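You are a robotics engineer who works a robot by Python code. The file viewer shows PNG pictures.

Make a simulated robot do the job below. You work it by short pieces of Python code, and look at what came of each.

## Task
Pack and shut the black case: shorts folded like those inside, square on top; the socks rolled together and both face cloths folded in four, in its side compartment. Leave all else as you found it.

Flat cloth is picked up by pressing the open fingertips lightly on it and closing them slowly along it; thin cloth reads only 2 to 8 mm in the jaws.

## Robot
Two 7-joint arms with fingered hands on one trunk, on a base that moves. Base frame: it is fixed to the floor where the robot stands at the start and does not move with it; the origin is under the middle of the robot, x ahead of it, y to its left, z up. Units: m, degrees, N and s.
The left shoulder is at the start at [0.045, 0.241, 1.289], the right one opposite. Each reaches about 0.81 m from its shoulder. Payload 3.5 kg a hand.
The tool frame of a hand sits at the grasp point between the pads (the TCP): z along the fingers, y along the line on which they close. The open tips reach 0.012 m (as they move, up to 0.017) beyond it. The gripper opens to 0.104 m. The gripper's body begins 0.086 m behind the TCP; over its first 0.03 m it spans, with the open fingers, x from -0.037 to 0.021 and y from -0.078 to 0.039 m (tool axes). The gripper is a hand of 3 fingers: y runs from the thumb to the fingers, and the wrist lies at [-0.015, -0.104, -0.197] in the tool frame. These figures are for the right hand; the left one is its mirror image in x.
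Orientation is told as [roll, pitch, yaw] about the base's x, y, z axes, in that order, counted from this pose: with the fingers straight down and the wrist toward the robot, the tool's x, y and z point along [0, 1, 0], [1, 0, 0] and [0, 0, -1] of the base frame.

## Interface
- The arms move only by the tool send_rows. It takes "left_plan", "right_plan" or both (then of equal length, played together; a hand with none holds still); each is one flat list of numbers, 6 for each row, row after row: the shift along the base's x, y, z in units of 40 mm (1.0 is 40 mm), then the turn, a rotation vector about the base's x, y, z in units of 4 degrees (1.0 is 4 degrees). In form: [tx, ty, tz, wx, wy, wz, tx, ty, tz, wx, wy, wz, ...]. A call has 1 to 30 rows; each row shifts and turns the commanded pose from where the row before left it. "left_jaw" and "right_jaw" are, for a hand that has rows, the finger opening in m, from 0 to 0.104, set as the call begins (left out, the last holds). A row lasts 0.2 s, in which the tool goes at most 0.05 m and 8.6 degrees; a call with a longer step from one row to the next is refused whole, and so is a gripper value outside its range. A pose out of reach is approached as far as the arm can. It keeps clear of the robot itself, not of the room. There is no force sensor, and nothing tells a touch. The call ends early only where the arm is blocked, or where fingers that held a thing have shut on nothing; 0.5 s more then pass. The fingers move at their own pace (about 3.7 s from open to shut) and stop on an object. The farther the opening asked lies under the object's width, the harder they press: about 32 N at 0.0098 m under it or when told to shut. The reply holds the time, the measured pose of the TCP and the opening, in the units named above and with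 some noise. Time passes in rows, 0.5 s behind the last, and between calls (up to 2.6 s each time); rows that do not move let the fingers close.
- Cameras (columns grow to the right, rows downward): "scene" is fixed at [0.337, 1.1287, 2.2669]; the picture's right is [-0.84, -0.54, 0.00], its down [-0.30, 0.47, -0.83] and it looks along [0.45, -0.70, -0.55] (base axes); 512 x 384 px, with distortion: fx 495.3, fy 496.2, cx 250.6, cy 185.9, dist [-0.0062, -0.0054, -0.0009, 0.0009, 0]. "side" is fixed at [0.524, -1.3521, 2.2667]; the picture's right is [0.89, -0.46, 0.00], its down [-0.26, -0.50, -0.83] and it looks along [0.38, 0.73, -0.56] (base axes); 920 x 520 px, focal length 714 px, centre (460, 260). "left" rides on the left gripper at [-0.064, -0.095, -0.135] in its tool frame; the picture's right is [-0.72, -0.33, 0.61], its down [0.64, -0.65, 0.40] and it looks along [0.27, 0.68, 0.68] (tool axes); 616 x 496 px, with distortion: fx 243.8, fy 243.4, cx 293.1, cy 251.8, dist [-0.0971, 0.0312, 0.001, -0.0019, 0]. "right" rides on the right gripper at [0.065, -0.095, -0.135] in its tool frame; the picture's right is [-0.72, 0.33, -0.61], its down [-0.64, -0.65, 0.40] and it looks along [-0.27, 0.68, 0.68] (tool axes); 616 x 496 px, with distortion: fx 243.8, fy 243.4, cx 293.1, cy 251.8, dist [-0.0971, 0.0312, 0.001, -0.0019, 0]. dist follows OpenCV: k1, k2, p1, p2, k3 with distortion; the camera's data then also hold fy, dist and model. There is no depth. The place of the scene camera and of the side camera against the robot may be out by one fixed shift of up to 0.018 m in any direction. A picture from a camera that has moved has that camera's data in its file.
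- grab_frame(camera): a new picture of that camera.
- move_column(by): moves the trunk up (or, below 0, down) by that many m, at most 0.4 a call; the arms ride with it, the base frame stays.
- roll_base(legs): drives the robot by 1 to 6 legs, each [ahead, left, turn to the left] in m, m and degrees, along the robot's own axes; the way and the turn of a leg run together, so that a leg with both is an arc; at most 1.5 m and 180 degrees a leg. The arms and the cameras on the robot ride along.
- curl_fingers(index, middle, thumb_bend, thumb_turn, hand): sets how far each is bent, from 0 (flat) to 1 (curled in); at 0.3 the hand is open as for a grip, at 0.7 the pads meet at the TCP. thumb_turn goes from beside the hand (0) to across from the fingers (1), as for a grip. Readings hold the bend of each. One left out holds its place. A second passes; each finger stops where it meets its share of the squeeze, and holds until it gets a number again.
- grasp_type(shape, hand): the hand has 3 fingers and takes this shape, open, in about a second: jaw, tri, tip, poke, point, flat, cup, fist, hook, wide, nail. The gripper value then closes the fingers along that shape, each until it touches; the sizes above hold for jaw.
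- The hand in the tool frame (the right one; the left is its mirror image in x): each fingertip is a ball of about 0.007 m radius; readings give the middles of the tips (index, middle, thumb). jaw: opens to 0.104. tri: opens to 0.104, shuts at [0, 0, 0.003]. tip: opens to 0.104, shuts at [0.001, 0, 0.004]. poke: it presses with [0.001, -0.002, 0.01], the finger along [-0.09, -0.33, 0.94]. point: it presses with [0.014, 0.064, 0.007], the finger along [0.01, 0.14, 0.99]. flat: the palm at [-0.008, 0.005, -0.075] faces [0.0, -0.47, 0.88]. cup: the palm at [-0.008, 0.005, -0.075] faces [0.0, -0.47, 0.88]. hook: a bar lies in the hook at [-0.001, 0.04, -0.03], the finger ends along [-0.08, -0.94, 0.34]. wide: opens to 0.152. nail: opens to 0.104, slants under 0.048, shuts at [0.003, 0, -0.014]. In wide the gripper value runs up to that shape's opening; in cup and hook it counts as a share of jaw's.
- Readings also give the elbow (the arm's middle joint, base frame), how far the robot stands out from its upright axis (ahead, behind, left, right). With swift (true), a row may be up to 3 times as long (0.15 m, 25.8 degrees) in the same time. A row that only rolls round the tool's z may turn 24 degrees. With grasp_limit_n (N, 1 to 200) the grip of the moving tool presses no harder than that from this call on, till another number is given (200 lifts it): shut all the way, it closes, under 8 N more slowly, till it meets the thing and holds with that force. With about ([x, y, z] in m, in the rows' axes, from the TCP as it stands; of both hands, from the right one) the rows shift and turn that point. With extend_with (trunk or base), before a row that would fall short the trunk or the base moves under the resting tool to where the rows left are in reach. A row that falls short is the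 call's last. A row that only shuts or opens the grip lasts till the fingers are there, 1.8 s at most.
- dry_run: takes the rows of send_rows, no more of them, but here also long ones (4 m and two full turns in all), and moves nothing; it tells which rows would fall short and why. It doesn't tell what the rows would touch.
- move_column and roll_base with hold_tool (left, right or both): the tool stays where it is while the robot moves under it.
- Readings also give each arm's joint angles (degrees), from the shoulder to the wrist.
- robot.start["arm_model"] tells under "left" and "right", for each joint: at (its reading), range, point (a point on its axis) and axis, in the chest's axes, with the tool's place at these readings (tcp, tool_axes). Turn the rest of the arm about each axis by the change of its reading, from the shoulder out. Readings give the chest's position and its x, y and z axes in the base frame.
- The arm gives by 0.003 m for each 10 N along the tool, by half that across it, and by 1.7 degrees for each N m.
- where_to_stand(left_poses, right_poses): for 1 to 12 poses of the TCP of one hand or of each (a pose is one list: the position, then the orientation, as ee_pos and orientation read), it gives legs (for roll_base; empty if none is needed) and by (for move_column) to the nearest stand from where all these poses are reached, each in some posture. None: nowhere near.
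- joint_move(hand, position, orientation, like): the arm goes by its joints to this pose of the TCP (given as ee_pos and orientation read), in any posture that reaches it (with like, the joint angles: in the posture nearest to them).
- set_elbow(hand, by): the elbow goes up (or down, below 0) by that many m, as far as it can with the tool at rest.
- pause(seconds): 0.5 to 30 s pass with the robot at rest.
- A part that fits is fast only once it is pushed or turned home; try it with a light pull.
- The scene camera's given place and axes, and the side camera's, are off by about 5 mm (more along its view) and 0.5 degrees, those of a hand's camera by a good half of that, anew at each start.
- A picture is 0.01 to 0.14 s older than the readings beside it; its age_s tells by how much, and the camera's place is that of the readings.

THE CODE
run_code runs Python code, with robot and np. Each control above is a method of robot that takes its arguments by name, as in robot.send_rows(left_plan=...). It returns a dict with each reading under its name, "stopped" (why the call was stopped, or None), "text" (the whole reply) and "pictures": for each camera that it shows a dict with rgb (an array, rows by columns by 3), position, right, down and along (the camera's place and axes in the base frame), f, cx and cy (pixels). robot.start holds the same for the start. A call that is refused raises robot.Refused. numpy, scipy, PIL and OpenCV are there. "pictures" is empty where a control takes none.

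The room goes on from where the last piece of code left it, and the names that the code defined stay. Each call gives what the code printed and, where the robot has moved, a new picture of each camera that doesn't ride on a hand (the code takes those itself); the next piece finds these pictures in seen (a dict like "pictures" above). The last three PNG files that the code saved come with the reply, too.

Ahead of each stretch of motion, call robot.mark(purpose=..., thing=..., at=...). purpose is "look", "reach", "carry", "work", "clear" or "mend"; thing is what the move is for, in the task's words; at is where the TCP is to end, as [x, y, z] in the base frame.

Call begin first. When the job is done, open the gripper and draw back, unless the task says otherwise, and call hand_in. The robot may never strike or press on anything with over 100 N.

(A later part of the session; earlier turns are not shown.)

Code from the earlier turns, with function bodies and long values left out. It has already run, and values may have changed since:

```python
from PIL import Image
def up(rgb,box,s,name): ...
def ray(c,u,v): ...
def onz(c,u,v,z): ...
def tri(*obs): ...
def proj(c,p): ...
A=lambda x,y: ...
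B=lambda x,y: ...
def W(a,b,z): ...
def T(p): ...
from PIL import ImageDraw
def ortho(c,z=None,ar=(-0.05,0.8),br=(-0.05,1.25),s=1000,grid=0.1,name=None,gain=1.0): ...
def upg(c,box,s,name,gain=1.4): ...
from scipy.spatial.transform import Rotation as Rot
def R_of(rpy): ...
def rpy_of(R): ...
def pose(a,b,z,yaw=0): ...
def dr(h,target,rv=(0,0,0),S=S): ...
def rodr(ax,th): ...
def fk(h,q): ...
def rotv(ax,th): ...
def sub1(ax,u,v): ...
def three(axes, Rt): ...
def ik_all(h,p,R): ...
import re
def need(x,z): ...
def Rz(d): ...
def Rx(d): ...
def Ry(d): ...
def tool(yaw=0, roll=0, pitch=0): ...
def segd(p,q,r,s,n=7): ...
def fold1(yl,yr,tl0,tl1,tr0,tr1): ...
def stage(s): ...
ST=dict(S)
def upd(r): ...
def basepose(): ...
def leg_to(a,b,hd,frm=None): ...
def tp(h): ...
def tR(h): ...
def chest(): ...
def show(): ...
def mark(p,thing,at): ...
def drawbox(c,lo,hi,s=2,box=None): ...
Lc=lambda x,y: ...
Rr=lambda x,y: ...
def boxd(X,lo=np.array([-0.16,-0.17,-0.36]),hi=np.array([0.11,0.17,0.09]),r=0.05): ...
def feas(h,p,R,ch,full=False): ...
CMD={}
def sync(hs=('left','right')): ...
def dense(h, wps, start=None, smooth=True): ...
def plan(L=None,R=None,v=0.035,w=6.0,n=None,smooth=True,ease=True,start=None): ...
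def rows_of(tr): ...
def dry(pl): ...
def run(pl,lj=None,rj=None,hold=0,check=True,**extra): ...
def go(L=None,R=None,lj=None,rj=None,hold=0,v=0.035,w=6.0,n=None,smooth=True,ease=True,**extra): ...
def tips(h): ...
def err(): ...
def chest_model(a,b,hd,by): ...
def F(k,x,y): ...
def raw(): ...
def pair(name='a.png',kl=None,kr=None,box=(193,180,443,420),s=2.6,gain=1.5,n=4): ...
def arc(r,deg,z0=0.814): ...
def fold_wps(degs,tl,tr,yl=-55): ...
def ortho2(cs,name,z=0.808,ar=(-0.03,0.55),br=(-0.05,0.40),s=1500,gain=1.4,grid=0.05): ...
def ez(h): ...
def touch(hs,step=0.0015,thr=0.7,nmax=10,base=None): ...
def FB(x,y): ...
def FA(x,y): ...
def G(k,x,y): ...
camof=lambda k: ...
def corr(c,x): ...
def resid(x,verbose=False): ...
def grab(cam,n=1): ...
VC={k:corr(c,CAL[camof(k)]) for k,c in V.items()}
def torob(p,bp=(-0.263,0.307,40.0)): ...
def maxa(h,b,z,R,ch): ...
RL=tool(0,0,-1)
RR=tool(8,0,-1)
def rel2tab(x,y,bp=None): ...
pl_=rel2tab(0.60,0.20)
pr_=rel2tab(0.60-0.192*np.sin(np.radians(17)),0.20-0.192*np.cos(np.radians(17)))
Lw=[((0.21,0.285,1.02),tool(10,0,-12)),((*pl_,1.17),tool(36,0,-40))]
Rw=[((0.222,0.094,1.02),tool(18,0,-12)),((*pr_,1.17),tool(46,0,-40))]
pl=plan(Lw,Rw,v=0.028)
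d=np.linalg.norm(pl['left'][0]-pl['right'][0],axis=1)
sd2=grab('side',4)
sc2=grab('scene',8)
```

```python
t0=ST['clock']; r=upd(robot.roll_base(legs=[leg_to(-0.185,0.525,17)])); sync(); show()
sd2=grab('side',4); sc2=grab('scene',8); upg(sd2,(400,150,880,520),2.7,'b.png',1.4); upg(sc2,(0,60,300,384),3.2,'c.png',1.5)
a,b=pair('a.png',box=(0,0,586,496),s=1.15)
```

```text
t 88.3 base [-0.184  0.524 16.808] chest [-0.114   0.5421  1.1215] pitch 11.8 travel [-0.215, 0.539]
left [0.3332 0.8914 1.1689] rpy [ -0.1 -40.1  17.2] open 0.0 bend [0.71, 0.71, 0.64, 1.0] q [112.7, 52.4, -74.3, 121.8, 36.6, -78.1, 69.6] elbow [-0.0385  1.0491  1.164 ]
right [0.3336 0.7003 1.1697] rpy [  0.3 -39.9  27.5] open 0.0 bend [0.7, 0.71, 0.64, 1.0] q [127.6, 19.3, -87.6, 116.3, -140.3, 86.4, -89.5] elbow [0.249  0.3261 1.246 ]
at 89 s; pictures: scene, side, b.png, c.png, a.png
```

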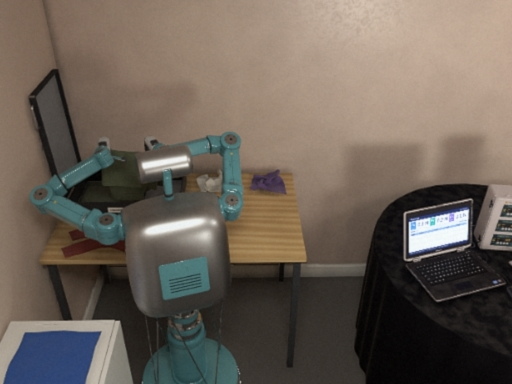

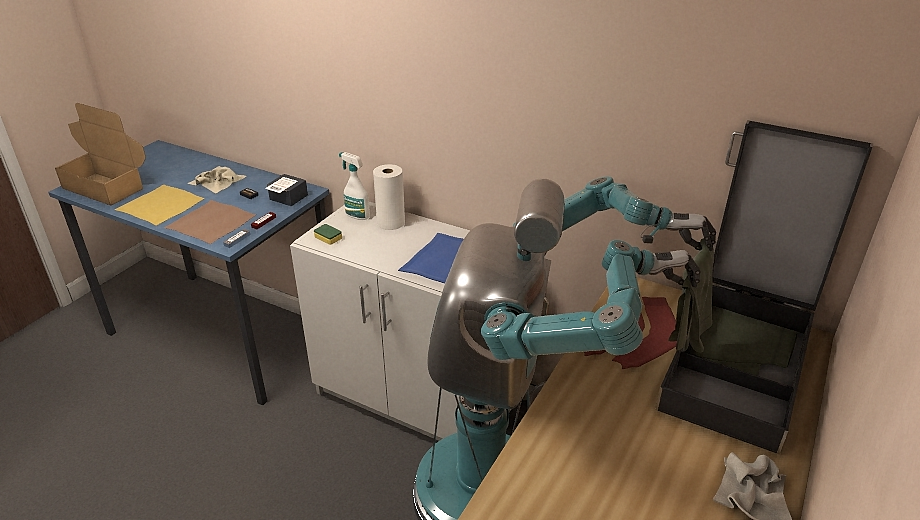

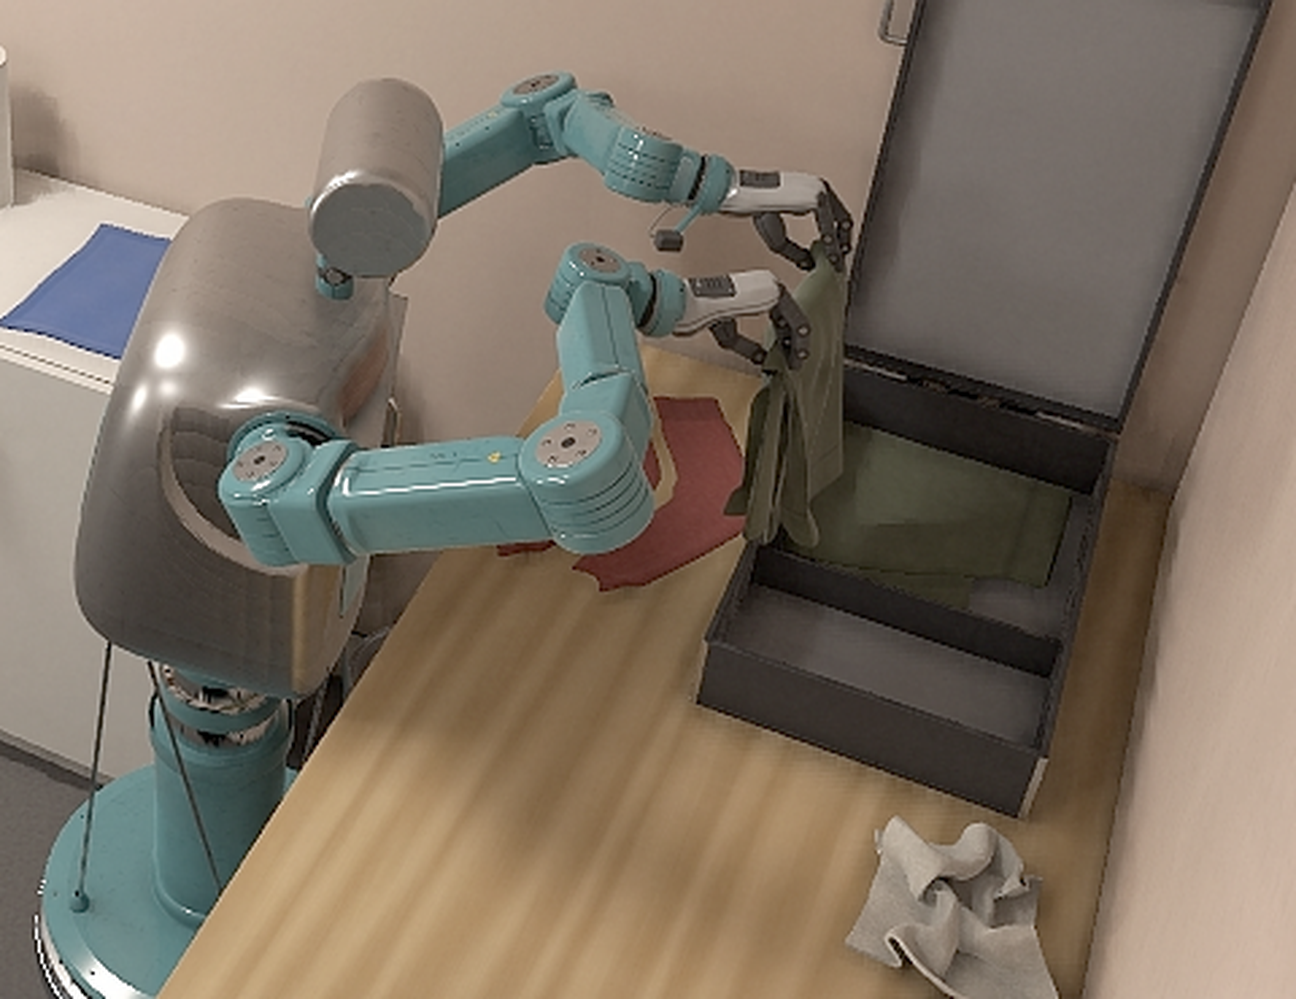

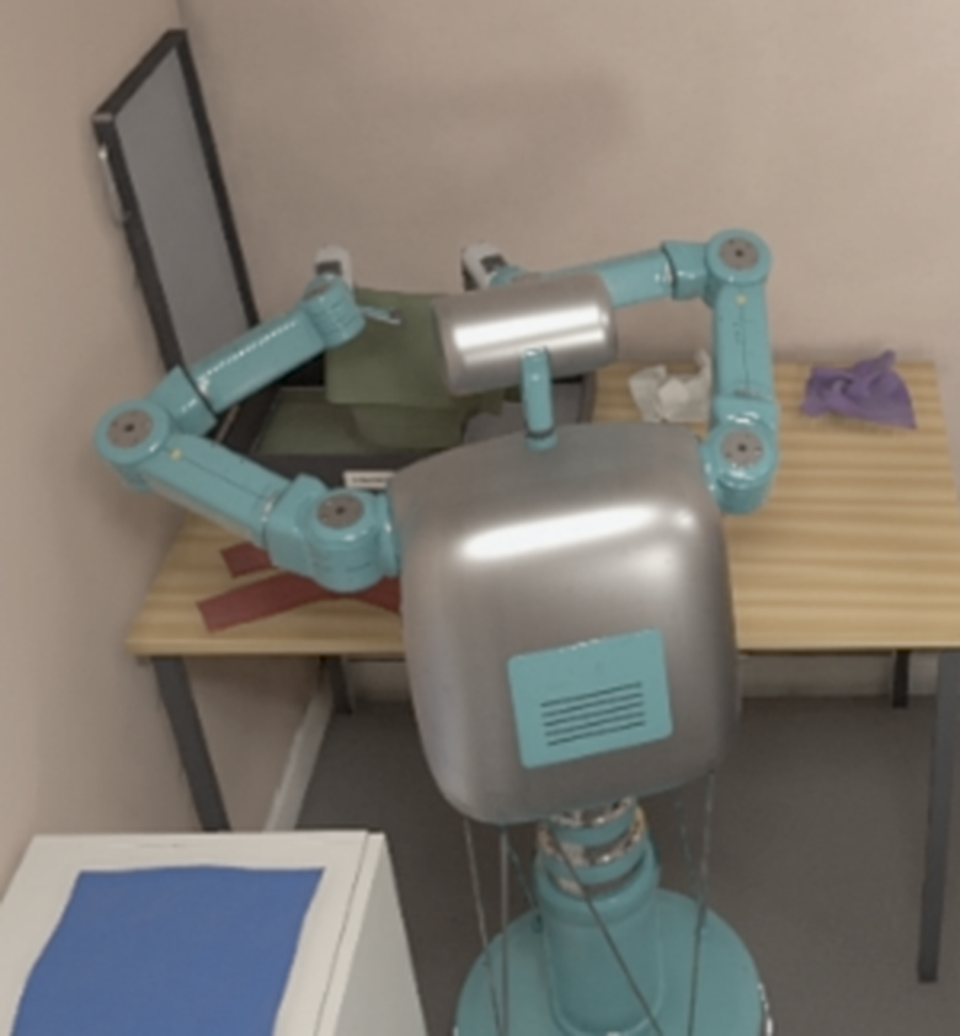

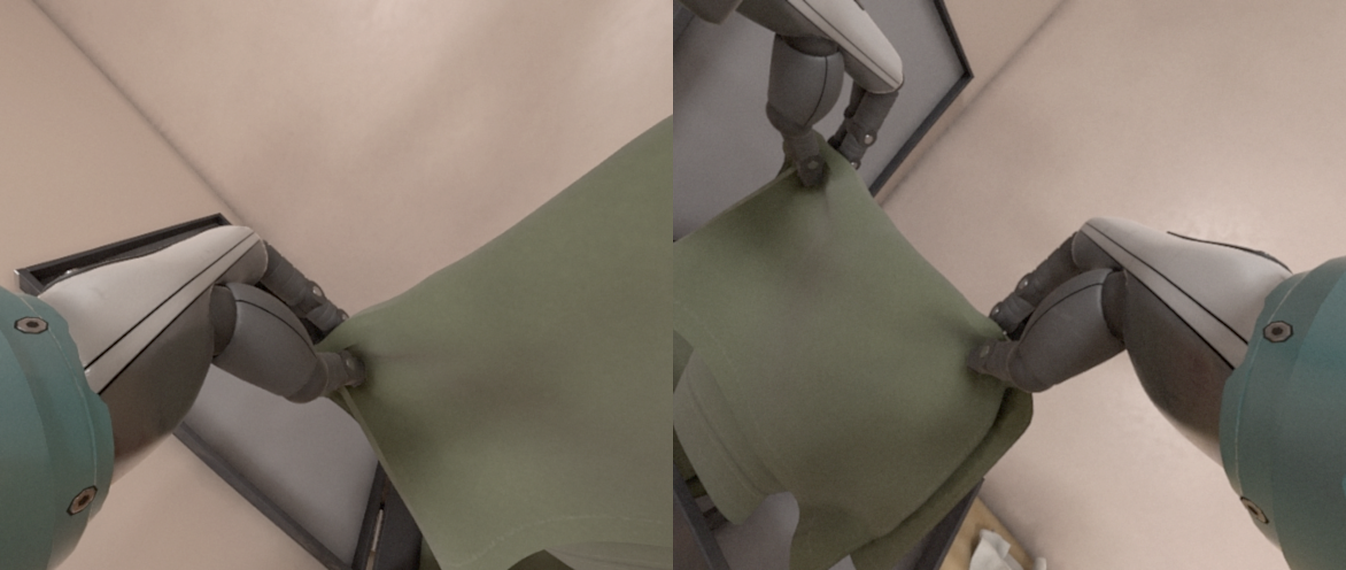

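```python
for x,y in[(327,668),(310,697),(355,610),(340,645)]:
    print((x,y),[T(onz(sd2,400+x/2.7-.3,150+y/2.7-.3,z)).round(3) for z in(0.76,0.80,0.85)])
print('table edge',T(onz(sd2,400+350/2.7-.3,150+695/2.7-.3,0.80)))
# base rim vs cabinet
print('rim',[T(onz(sc2,x/3.2-.3,60+y/3.2-.3,0.16)).round(3) for x,y in[(456,1020),(768,1020)]])
for aa in (0.56,0.58,0.60):
    pl=plan([((aa,1.072,1.15),tool(20,0,-55)),((aa,1.072,1.06),None)],[((aa,0.881,1.15),tool(32,0,-55)),((aa,0.881,1.06),None)]); print(aa,dry(pl))
```

```text
(327, 668) [array([-0.031,  0.476,  0.76 ]), array([-0.016,  0.439,  0.8  ]), array([0.003, 0.392, 0.85 ])]
(310, 697) [array([-0.029,  0.429,  0.76 ]), array([-0.014,  0.393,  0.8  ]), array([0.005, 0.348, 0.85 ])]
(355, 610) [array([-0.042,  0.574,  0.76 ]), array([-0.027,  0.534,  0.8  ]), array([-0.007,  0.484,  0.85 ])]
(340, 645) [array([-0.034,  0.515,  0.76 ]), array([-0.018,  0.477,  0.8  ]), array([0.001, 0.429, 0.85 ])]
table edge [0.0214 0.4154 0.8   ]
rim [array([-0.133,  0.77 ,  0.16 ]), array([-0.138,  0.293,  0.16 ])]
0.56 right hand would fall short: row 9, 10 (row 9: joint 2 at its end (1 is at the shoulder); short by 0.013 m and 1.0 degrees; the last pose is in reach with the trunk moved by -0.05 m; with extend_with the robot looks for a place from which the rows are in reach)
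0.58 right hand would fall short: row 9, 10 (row 9: joint 2 at its end (1 is at the shoulder); short by 0.019 m and 1.0 degrees; the last pose is in reach with the trunk moved by -0.1 m; with extend_with the robot looks for a place from which the rows are in reach)
0.6 left hand would fall short: row 9, 10, 11 (row 9: the arm is stretched; short by 0.008 m and 1.0 degrees; the last pose is in reach with the trunk moved by -0.05 m; with extend_with the robot looks for a place from which the rows are in reach)
right hand would fall short: row 8, 9, 10 (row 8: the arm is stretched; short by 0.016 m and 1.0 degrees; the last pose is in reach with the trunk moved by -0.15 m; with extend_with the robot looks for a place from which the rows are in reach)
at 89 s; pictures: scene, side
```

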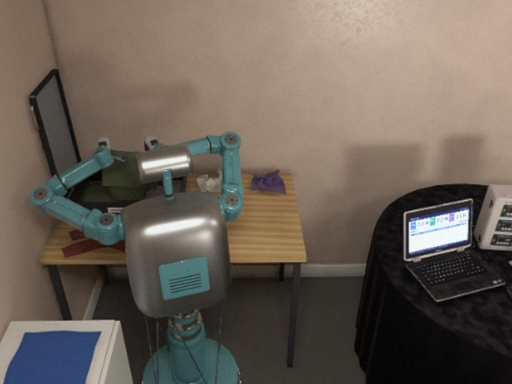

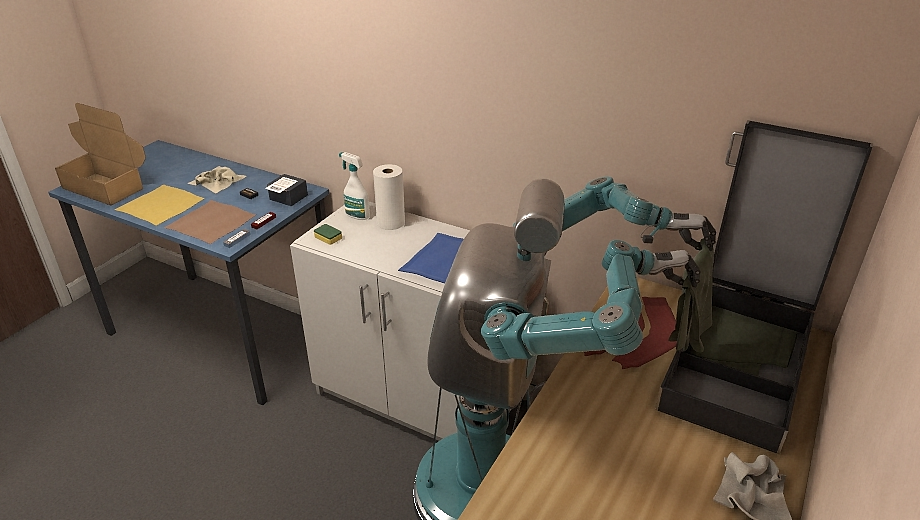

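```python
r=upd(robot.roll_base(legs=[leg_to(-0.164,0.551,17.5)])); sync(); show()
for aa in (0.59,0.60,0.61,0.62):
  for yr in (32,40):
    pl=plan([((aa,1.072,1.12),tool(22,0,-58)),((aa,1.072,1.06),None)],[((aa,0.881,1.12),tool(yr,0,-58)),((aa,0.881,1.06),None)]); print(aa,yr,re.sub(r'; with extend_with[^)]*','',dry(pl)))
sd2=grab('side',4); upg(sd2,(480,200,860,460),3.4,'b.png',1.6)
```

```text
t 90.7 base [-0.162  0.551 17.608] chest [-0.0939  0.5703  1.1214] pitch 11.9 travel [-0.215, 0.539]
left [0.3496 0.9245 1.1683] rpy [ -0.1 -40.   17.8] open 0.0 bend [0.71, 0.71, 0.64, 1.0] q [112.7, 52.4, -74.3, 121.8, 36.6, -78.1, 69.6] elbow [-0.0244  1.0781  1.164 ]
right [0.3519 0.7336 1.169 ] rpy [  0.3 -39.9  28.1] open 0.0 bend [0.7, 0.71, 0.64, 1.0] q [127.6, 19.2, -87.6, 116.3, -140.4, 86.4, -89.4] elbow [0.271  0.3583 1.246 ]
0.59 32 right hand would fall short: row 13 (row 13: joint 3, 5 at its end (1 is at the shoulder); short by 0.008 m and 1.0 degrees; another posture of the arm reaches the last pose)
0.59 40 right hand would fall short: row 10, 11, 12, 13 (row 10: joint 3, 5 at its end (1 is at the shoulder); short by 0.011 m and 3.0 degrees; another posture of the arm reaches the last pose)
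0.6 32 right hand would fall short: row 13 (row 13: joint 2, 3, 5 at its end (1 is at the shoulder); short by 0.008 m and 0.0 degrees; the last pose is in reach with the trunk moved by -0.15 m)
0.6 40 right hand would fall short: row 11, 12 (row 11: joint 2, 3, 4, 5 at its end (1 is at the shoulder); short by 0.021 m and 1.0 degrees; another posture of the arm reaches the last pose)
0.61 32 right hand would fall short: row 10, 14 (row 10: the arm is stretched; short by 0.007 m and 1.0 degrees; the last pose is in reach with the trunk moved by -0.05 m)
0.61 40 right hand would fall short: row 10, 11, 13 (row 10: the arm is stretched; short by 0.006 m and 1.0 degrees; the last pose is in reach with the trunk moved by -0.05 m)
0.62 32 left hand would fall short: row 10, 11 (row 10: the arm is stretched; short by 0.006 m and 1.0 degrees; the last pose is in reach with the trunk moved by -0.15 m)
right hand would fall short: row 9, 10 (row 9: the arm is stretched; short by 0.005 m and 0.0 degrees; the last pose is in reach with the trunk moved by -0.05 m)
0.62 40 left hand would fall short: row 10, 11 (row 10: the arm is stretched; short by 0.006 m and 1.0 degrees; the last pose is in reach with the trunk moved by -0.15 m)
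right hand would fall short: row 9, 10, 11, 14 (row 9: the arm is stretched; short by 0.004 m and 0.0 degrees; the last pose is in reach with the trunk moved by -0.05 m)
at 91 s; pictures: scene, side, b.png
```

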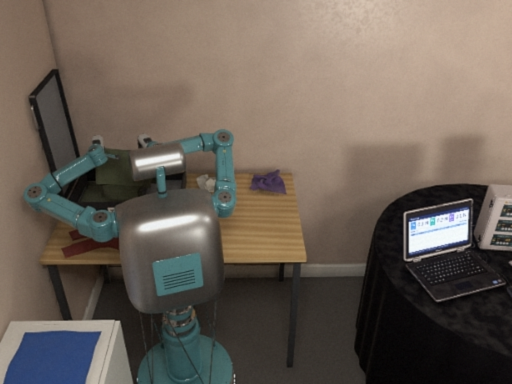

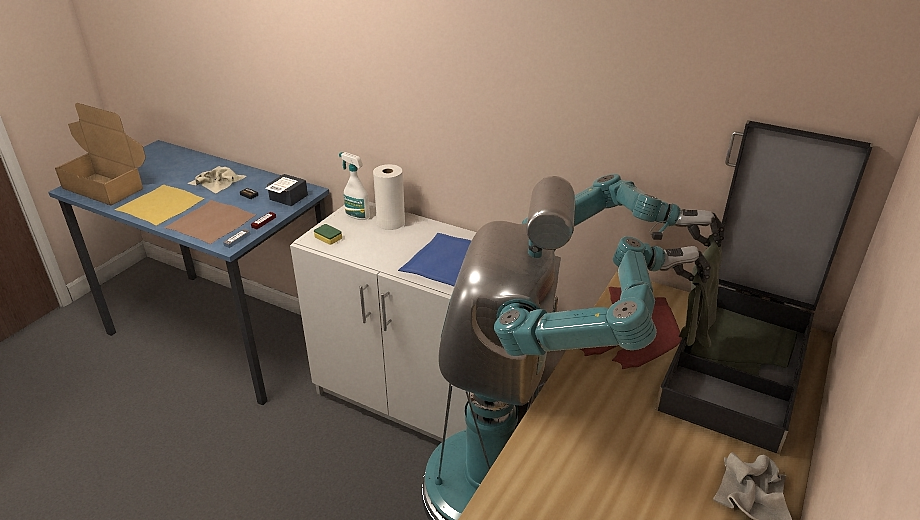

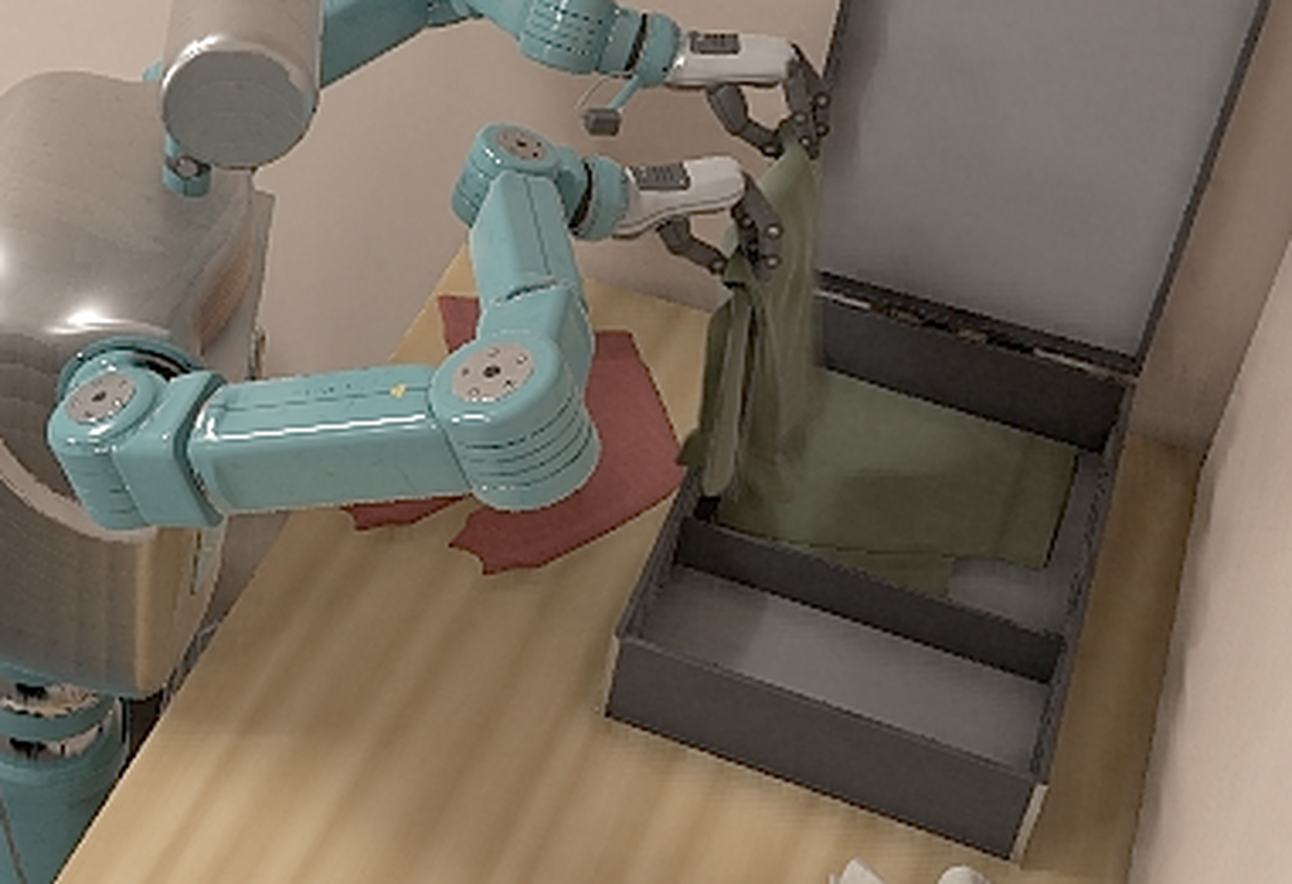

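```python
from scipy.ndimage import gaussian_filter1d
def chain_sim(P,L=0.25,zg=0.817,wall=0.646,mu=0.6,Lgb=0.016,N=20,dt=0.001,damp=0.8):
    t=np.arange(0,0.2*(len(P)-1)+1.0,dt); H=np.stack([gaussian_filter1d(np.interp(t-0.25,0.2*np.arange(len(P)),P[:,i]),0.08/dt,mode='nearest') for i in(0,2)],1)
    l=L/N; x=H[0]+np.outer(np.arange(N+1),[0,-l]); v=np.zeros_like(x); B=9.81*Lgb**3; snaps=[]; td=None
    for k in range(len(t)):
        c=x[:-2]-2*x[1:-1]+x[2:]; f=np.zeros_like(x); f[:-2]-=c; f[1:-1]+=2*c; f[2:]-=c
        v+=dt*(B*f/l**4+[0,-9.81]-damp*v); y=x+dt*v; y[0]=H[k]
        for it in range(8):
            for s in(0,1):
                i=np.arange(s,N,2); d=y[i+1]-y[i]; n=np.linalg.norm(d,axis=1,keepdims=True); e=d*(1-l/n); w0=np.where(i==0,0,.5)[:,None]
                y[i]+=w0*e; y[i+1]-=(1-w0)*e
            pen=np.maximum(zg-y[:,1],0); y[:,1]+=pen; dx=y[:,0]-x[:,0]; y[:,0]-=np.clip(dx,-mu*pen,mu*pen)
            y[:,0]=np.where(y[:,1]<0.89,np.minimum(y[:,0],wall),y[:,0])
        if td is None and y[-1,1]<zg+1e-4: td=(round(t[k],2),round(y[-1,0],3),round(H[k,0],3))
        v=(y-x)/dt; x=y
    return td,x
def lay_rows(a0,vf=0.04,zt=1.085):
    A_=[0.352,0.362,0.385,0.42,0.46,0.50,0.54,a0-0.018,a0,a0-0.012,a0-0.04,a0-0.07,a0-0.10,a0-0.13,a0-0.16,a0-0.185,a0-0.20]
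    Z_=[1.169,1.168,1.166,1.162,1.155,1.145,1.132,zt+0.026,zt,zt-0.022,zt-0.045,zt-0.07,zt-0.098,zt-0.128,zt-0.158,zt-0.185,zt-0.20]
    return np.array([A_,np.zeros(len(A_)),Z_]).T
for zt in (1.10,1.085,1.075,1.06):
    td,x=chain_sim(lay_rows(0.595,zt=zt)); print(zt,td,'tip',x[-1].round(3),'max a',x[:,0].max().round(3))
for yr,pit,rl in ((20,-50,0),(25,-50,0),(32,-48,0),(25,-58,0),(28,-52,10),(28,-52,-10)):
    pl=plan([((0.595,1.072,1.085),tool(20,0,-52)),((0.50,1.072,0.99),tool(20,0,-30)),((0.39,1.072,0.87),tool(25,0,0))],[((0.595,0.881,1.085),tool(yr,rl,pit)),((0.50,0.881,0.99),tool(yr+5,0,-30)),((0.39,0.881,0.87),tool(40,0,0))]); print(yr,pit,rl,re.sub(r'; with extend_with[^)]*','',dry(pl)))
```

```text
1.1 (np.float64(2.16), np.float64(0.594), np.float64(0.568)) tip [0.581 0.817] max a 0.581
1.085 (np.float64(2.03), np.float64(0.616), np.float64(0.582)) tip [0.604 0.817] max a 0.604
1.075 (np.float64(1.94), np.float64(0.619), np.float64(0.589)) tip [0.609 0.817] max a 0.609
1.06 (np.float64(1.8), np.float64(0.601), np.float64(0.588)) tip [0.578 0.817] max a 0.603
20 -50 0 right hand would fall short: row 9, 10 (row 9: joint 2 at its end (1 is at the shoulder); short by 0.006 m and 0.0 degrees; another posture of the arm reaches the last pose)
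25 -50 0 right hand would fall short: row 10 (row 10: joint 2 at its end (1 is at the shoulder); short by 0.009 m and 1.0 degrees; another posture of the arm reaches the last pose)
32 -48 0 right hand would fall short: row 11 (row 11: joint 2 at its end (1 is at the shoulder); short by 0.013 m and 1.0 degrees; another posture of the arm reaches the last pose)
25 -58 0 right hand would fall short: row 10 (row 10: joint 2, 5 at its end (1 is at the shoulder); short by 0.004 m and 0.0 degrees; another posture of the arm reaches the last pose)
28 -52 10 every row is in reach
28 -52 -10 right hand would fall short: row 10 (row 10: the arm is stretched; short by 0.005 m and 0.0 degrees; another posture of the arm reaches the last pose)
at 94 s; pictures: scene, side
```

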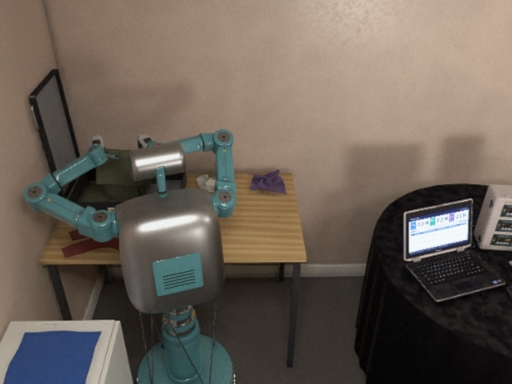

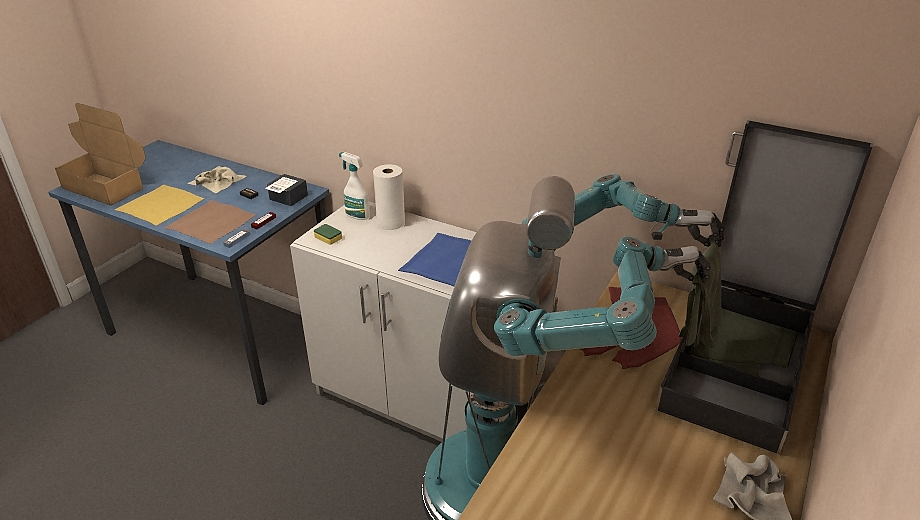

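```python
sd2=grab('side',8); sc2=grab('scene',12); cr=grab('right',6); cl=grab('left',6)
def gridcrop(c,box,s,name=None,gain=1.6,step=10,pts=None):
    im=np.clip(255*(c['rgb']/255.)**(1/gain),0,255).astype(np.uint8); im=Image.fromarray(im).crop(box); im=im.resize((int(im.width*s),int(im.height*s)),Image.LANCZOS)
    d=ImageDraw.Draw(im,'RGBA')
    if step:
      for u in range((box[0]//step+1)*step,box[2],step):
        x=(u+.5-box[0])*s; d.line([(x,0),(x,im.height)],fill=(255,255,255,35)); d.text((x+1,0),str(u),fill=(255,255,0,255))
      for v in range((box[1]//step+1)*step,box[3],step):
        y=(v+.5-box[1])*s; d.line([(0,y),(im.width,y)],fill=(255,255,255,35)); d.text((0,y+1),str(v),fill=(255,255,0,255))
    for i,p in enumerate(pts or []):
        u,v=proj(c,W(*p)); x=(u+.5-box[0])*s;y=(v+.5-box[1])*s; d.ellipse([x-4,y-4,x+4,y+4],outline=(255,0,0,255)); d.text((x+5,y),str(i),fill=(255,0,0,255))
    if name: im.save(name)
    return im
pts=[(0.357,0.962,0.92),(0.357,0.765,0.92),(0.345,0.962,0.985),(0.345,0.69,0.985)]
gridcrop(sd2,(660,220,760,380),6,'a.png',2.0,pts=pts); gridcrop(sc2,(80,130,190,220),9,'b.png',1.8,pts=pts); gridcrop(cr,(0,100,400,496),2.6,'c.png',1.6,step=20,pts=pts)
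```

```text
at 94 s; pictures: a.png, b.png, c.png
```

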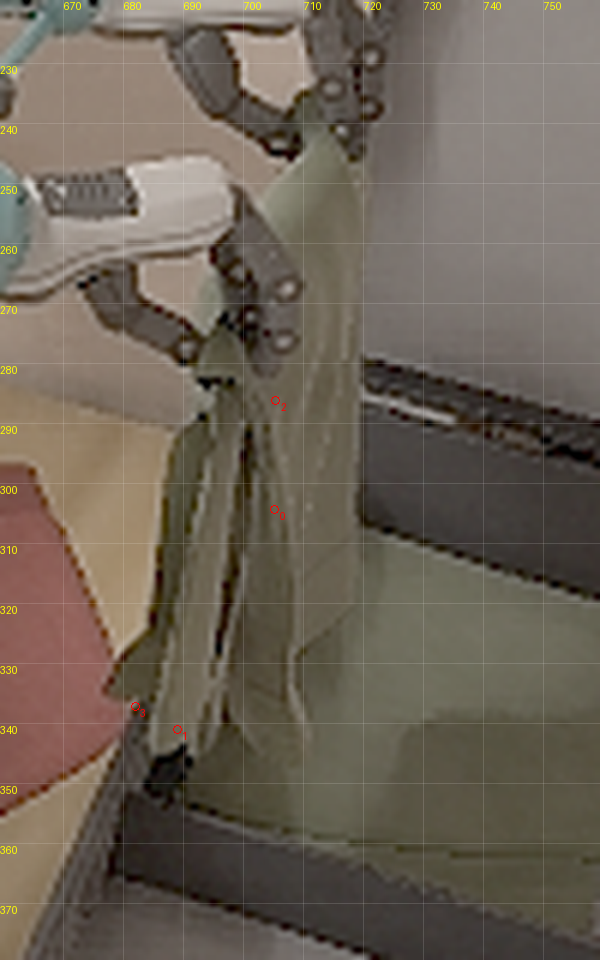

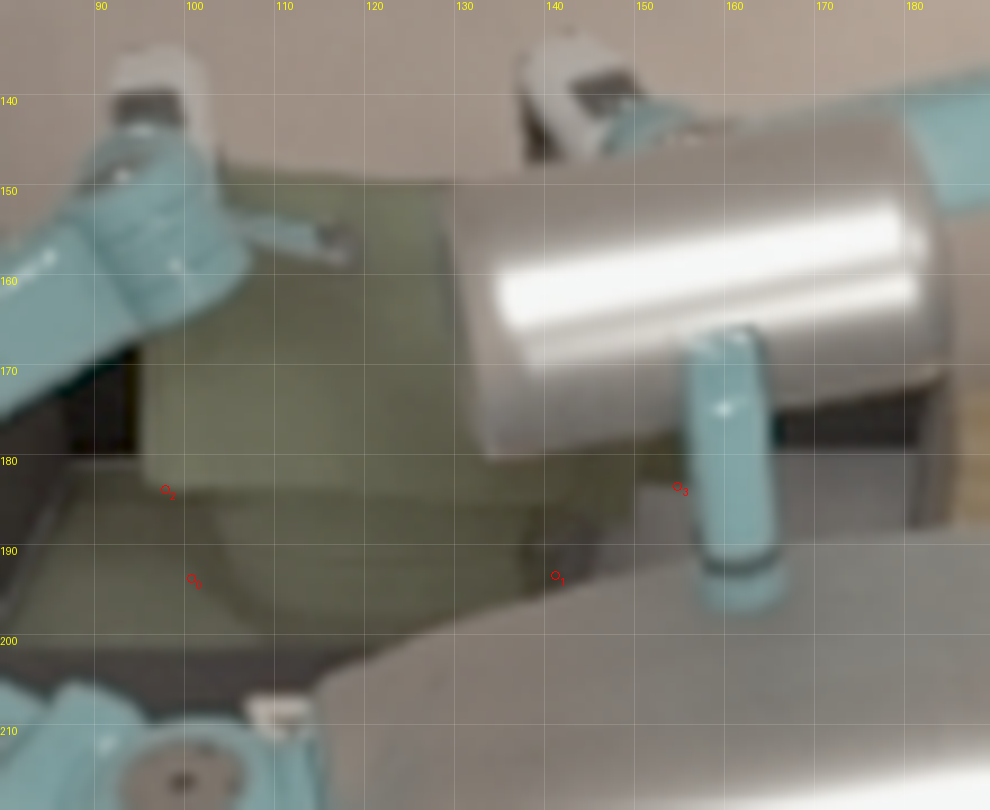

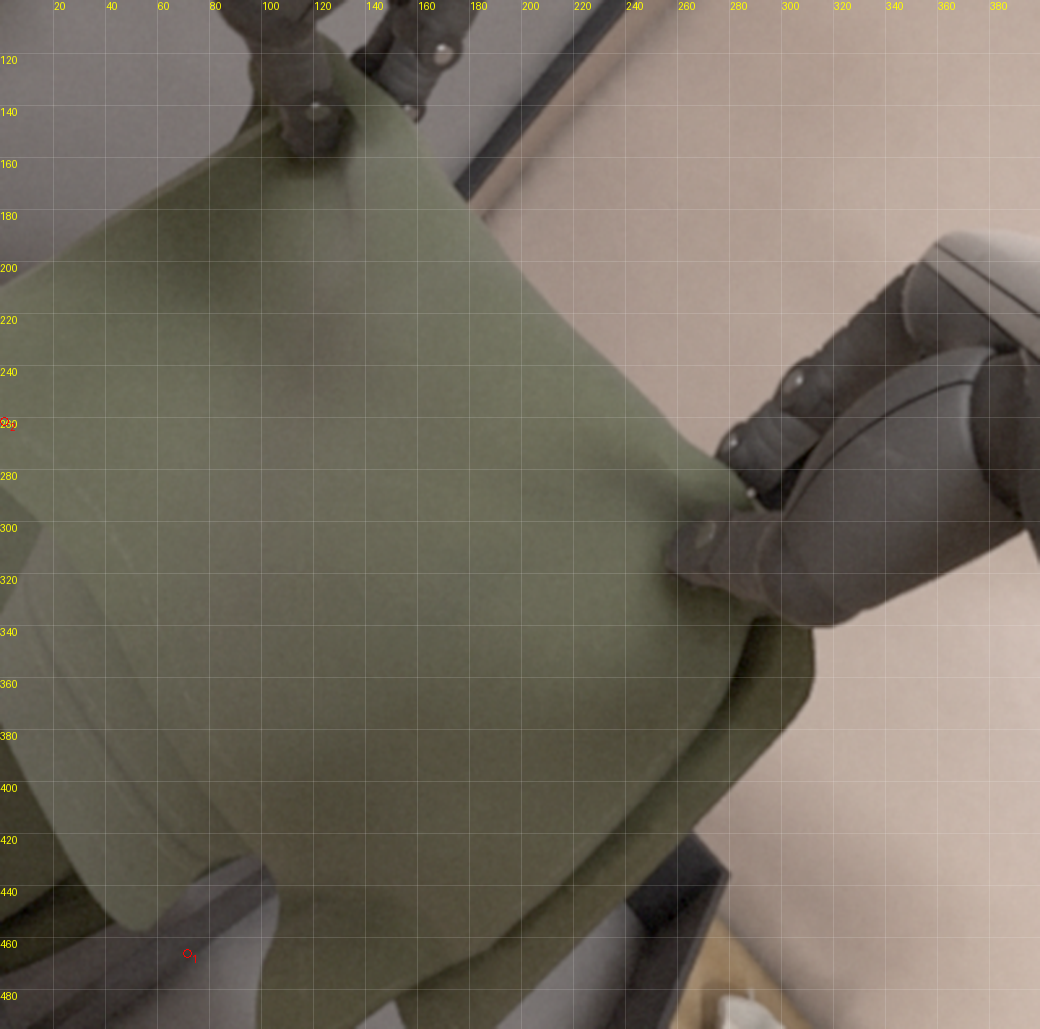

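```python
for nm,o in {'waist R low':[(cr,52,457),(sc2,138,198)],'waist R low s':[(cr,52,457),(sd2,701,346)],'waist R top':[(sc2,138,197),(sd2,709,344)],'waist L':[(sc2,105,195),(sd2,718,321)],'waist L2':[(sc2,108,199),(sd2,718,321)],'hem R top':[(sc2,149.5,187.5),(sd2,677,335)],'hem R low':[(sc2,158,183),(sd2,687,344)]}.items():
    p,e=tri(*o); print(nm,T(p),e)
show()
```

```text
waist R low [0.3694 0.7886 0.8852] [0.0013, 0.0013]
waist R low s [0.3813 0.7967 0.882 ] [0.0102, 0.0102]
waist R top [0.4023 0.8031 0.8834] [0.0156, 0.0156]
waist L [0.4054 0.9583 0.8783] [0.0017, 0.0017]
waist L2 [0.4014 0.9516 0.8687] [0.0107, 0.0107]
hem R top [0.3286 0.7131 0.9715] [0.002, 0.002]
hem R low [0.363  0.6785 0.9766] [0.0004, 0.0004]
t 90.7 base [-0.162  0.551 17.608] chest [-0.0939  0.5703  1.1214] pitch 11.9 travel [-0.215, 0.539]
left [0.3496 0.9245 1.1683] rpy [ -0.1 -40.   17.8] open 0.0 bend [0.71, 0.71, 0.64, 1.0] q [112.7, 52.4, -74.3, 121.8, 36.6, -78.1, 69.6] elbow [-0.0244  1.0781  1.164 ]
right [0.3519 0.7336 1.169 ] rpy [  0.3 -39.9  28.1] open 0.0 bend [0.7, 0.71, 0.64, 1.0] q [127.6, 19.2, -87.6, 116.3, -140.4, 86.4, -89.4] elbow [0.271  0.3583 1.246 ]
at 94 s; pictures: none, as the robot has not moved
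```

```python
def from_rows(Pl,Rl,Pr,Rr):
    out={}
    for h,Pp,Rr_ in(('left',Pl,Rl),('right',Pr,Rr)):
        if Pp is None: continue
        out[h]=(np.vstack([CMD[h][0],Pp]),Rot.from_matrix(np.array([CMD[h][1]]+list(Rr_))))
        print(h,'max step',np.linalg.norm(np.diff(out[h][0],axis=0),axis=1).max().round(4),np.degrees((out[h][1][1:]*out[h][1][:-1].inv()).magnitude()).max().round(1))
    return out
def elbow_worst(pl,h='left'):
    pc,Rch=chest(); o=[]
    for p,r in zip(pl[h][0],pl[h][1]):
        res,d=ik_all(h,Rch.T@(p-pc),Rch.T@r.as_matrix())
        o.append(np.nan if res is None or len(res)==0 else (res[:,8:11]@Rch.T+pc)[:,1].max())
    return np.round(o,3)
a0=0.595; zt=1.115
A_=np.array([0.355,0.366,0.384,0.406,0.432,0.462,0.498,0.538,a0-0.018,a0,a0-0.012,a0-0.04,a0-0.068,a0-0.092,a0-0.105])
Z_=np.array([1.172,1.178,1.182,1.184,1.182,1.178,1.170,1.158,zt+0.024,zt,zt-0.022,zt-0.045,zt-0.07,zt-0.098,zt-0.116])
s_=np.array([.06,.2,.4,.6,.78,.91,.98,1,1,1,1,1,1,1,1]); BL=0.9245+s_*(1.066-0.9245); BR=0.7336+s_*(0.875-0.7336)
pit=np.array([-41,-42,-44,-46,-48,-50,-51,-52,-52,-52,-50,-46,-42,-38,-35.]); u=np.clip(np.arange(1,16)/8,0,1)
Rl=[tool(17.8+2.2*k,0,p) for k,p in zip(u,pit)]; Rr_=[tool(28+max(0,i-9)*1.0,10*k,p) for i,(k,p) in enumerate(zip(u,pit))]
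pl=from_rows(np.c_[A_,BL,Z_],Rl,np.c_[A_+0.002,BR,Z_],Rr_); print(dry(pl)); print(elbow_worst(pl))
td,x=chain_sim(pl['left'][0],L=0.285); print(td,x[-1])
print('wall',T(tri((VC['sd'],833,331),(VC['sc'],76,181))[0]),[T(onz(VC['l0'],x/2,y/2,0.0)).round(3) for x,y in[(757,700),(755,810)]],T(onz(VC['sd'],834,331,0.80)))
```

```text
left max step 0.0434 4.0
right max step 0.0434 4.3
every row is in reach
[1.078 1.079 1.081 1.083 1.083 1.08  1.072 1.056 1.031 0.994 0.969 0.988 1.017 1.038 1.051 1.056]
(np.float64(2.39), np.float64(0.621), np.float64(0.586)) [0.6153 0.817 ]
wall [0.7293 1.2228 0.766 ] [array([-0.   ,  1.199,  0.   ]), array([-0.294,  1.17 ,  0.   ])] [0.7315 1.1907 0.8   ]
at 94 s; pictures: scene, side
```

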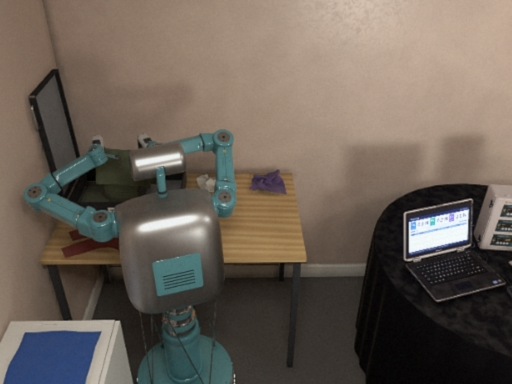

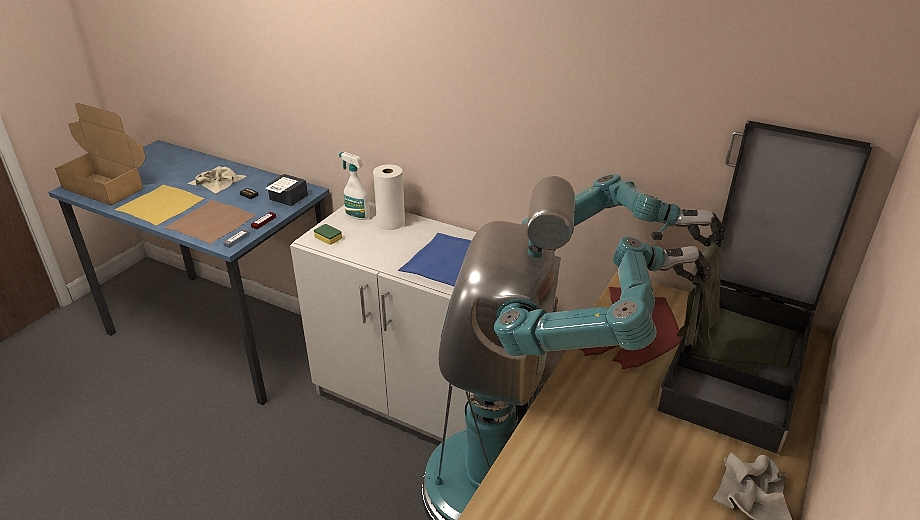

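```python
mark('carry','shorts',(0.388,1.066,0.855))
run(pl); show(); err()
sd2=grab('side',1); sd2=grab('side',6); gridcrop(sd2,(660,220,850,420),5.5,'b.png',2.0,step=0); a,b=pair('a.png',box=(0,0,586,496),s=1.15)
ortho2([sd2,b],'c.png',z=0.818,ar=(0.28,0.70),br=(0.75,1.17),s=1600,gain=1.9)
```

```text
t 97.9 base [-0.162  0.551 17.608] chest [-0.094   0.5703  1.1211] pitch 11.9 travel [-0.215, 0.539]
left [0.4896 1.0654 0.9989] rpy [ -0.1 -35.   20.1] open 0.0 bend [0.71, 0.71, 0.65, 1.0] q [93.1, 43.3, -78.6, 76.4, 26.0, -40.5, 61.2] elbow [0.0211 1.0546 1.086 ]
right [0.4918 0.8745 0.9985] rpy [ 12.2 -34.5  25.9] open 0.0 bend [0.7, 0.71, 0.64, 1.0] q [106.9, -1.3, -103.2, 63.9, -154.1, 44.6, -83.6] elbow [0.2728 0.4715 1.137 ]
left meas-cmd mm [-0.4 -0.6 -0.1] rot [-0.1 -0.   0.1] open 0.0 bend [0.71, 0.71, 0.65, 1.0] tips [[0.4946, 1.0611, 0.9963], [0.4902, 1.0776, 0.9967], [0.4774, 1.0627, 0.9866]]
right meas-cmd mm [-0.2 -0.5 -0.5] rot [ 0.1 -0.1 -0.1] open 0.0 bend [0.7, 0.71, 0.64, 1.0] tips [[0.4908, 0.8819, 0.9974], [0.501, 0.8676, 0.9941], [0.4785, 0.872, 0.9871]]
at 99 s; pictures: scene, side, b.png, a.png, c.png
```

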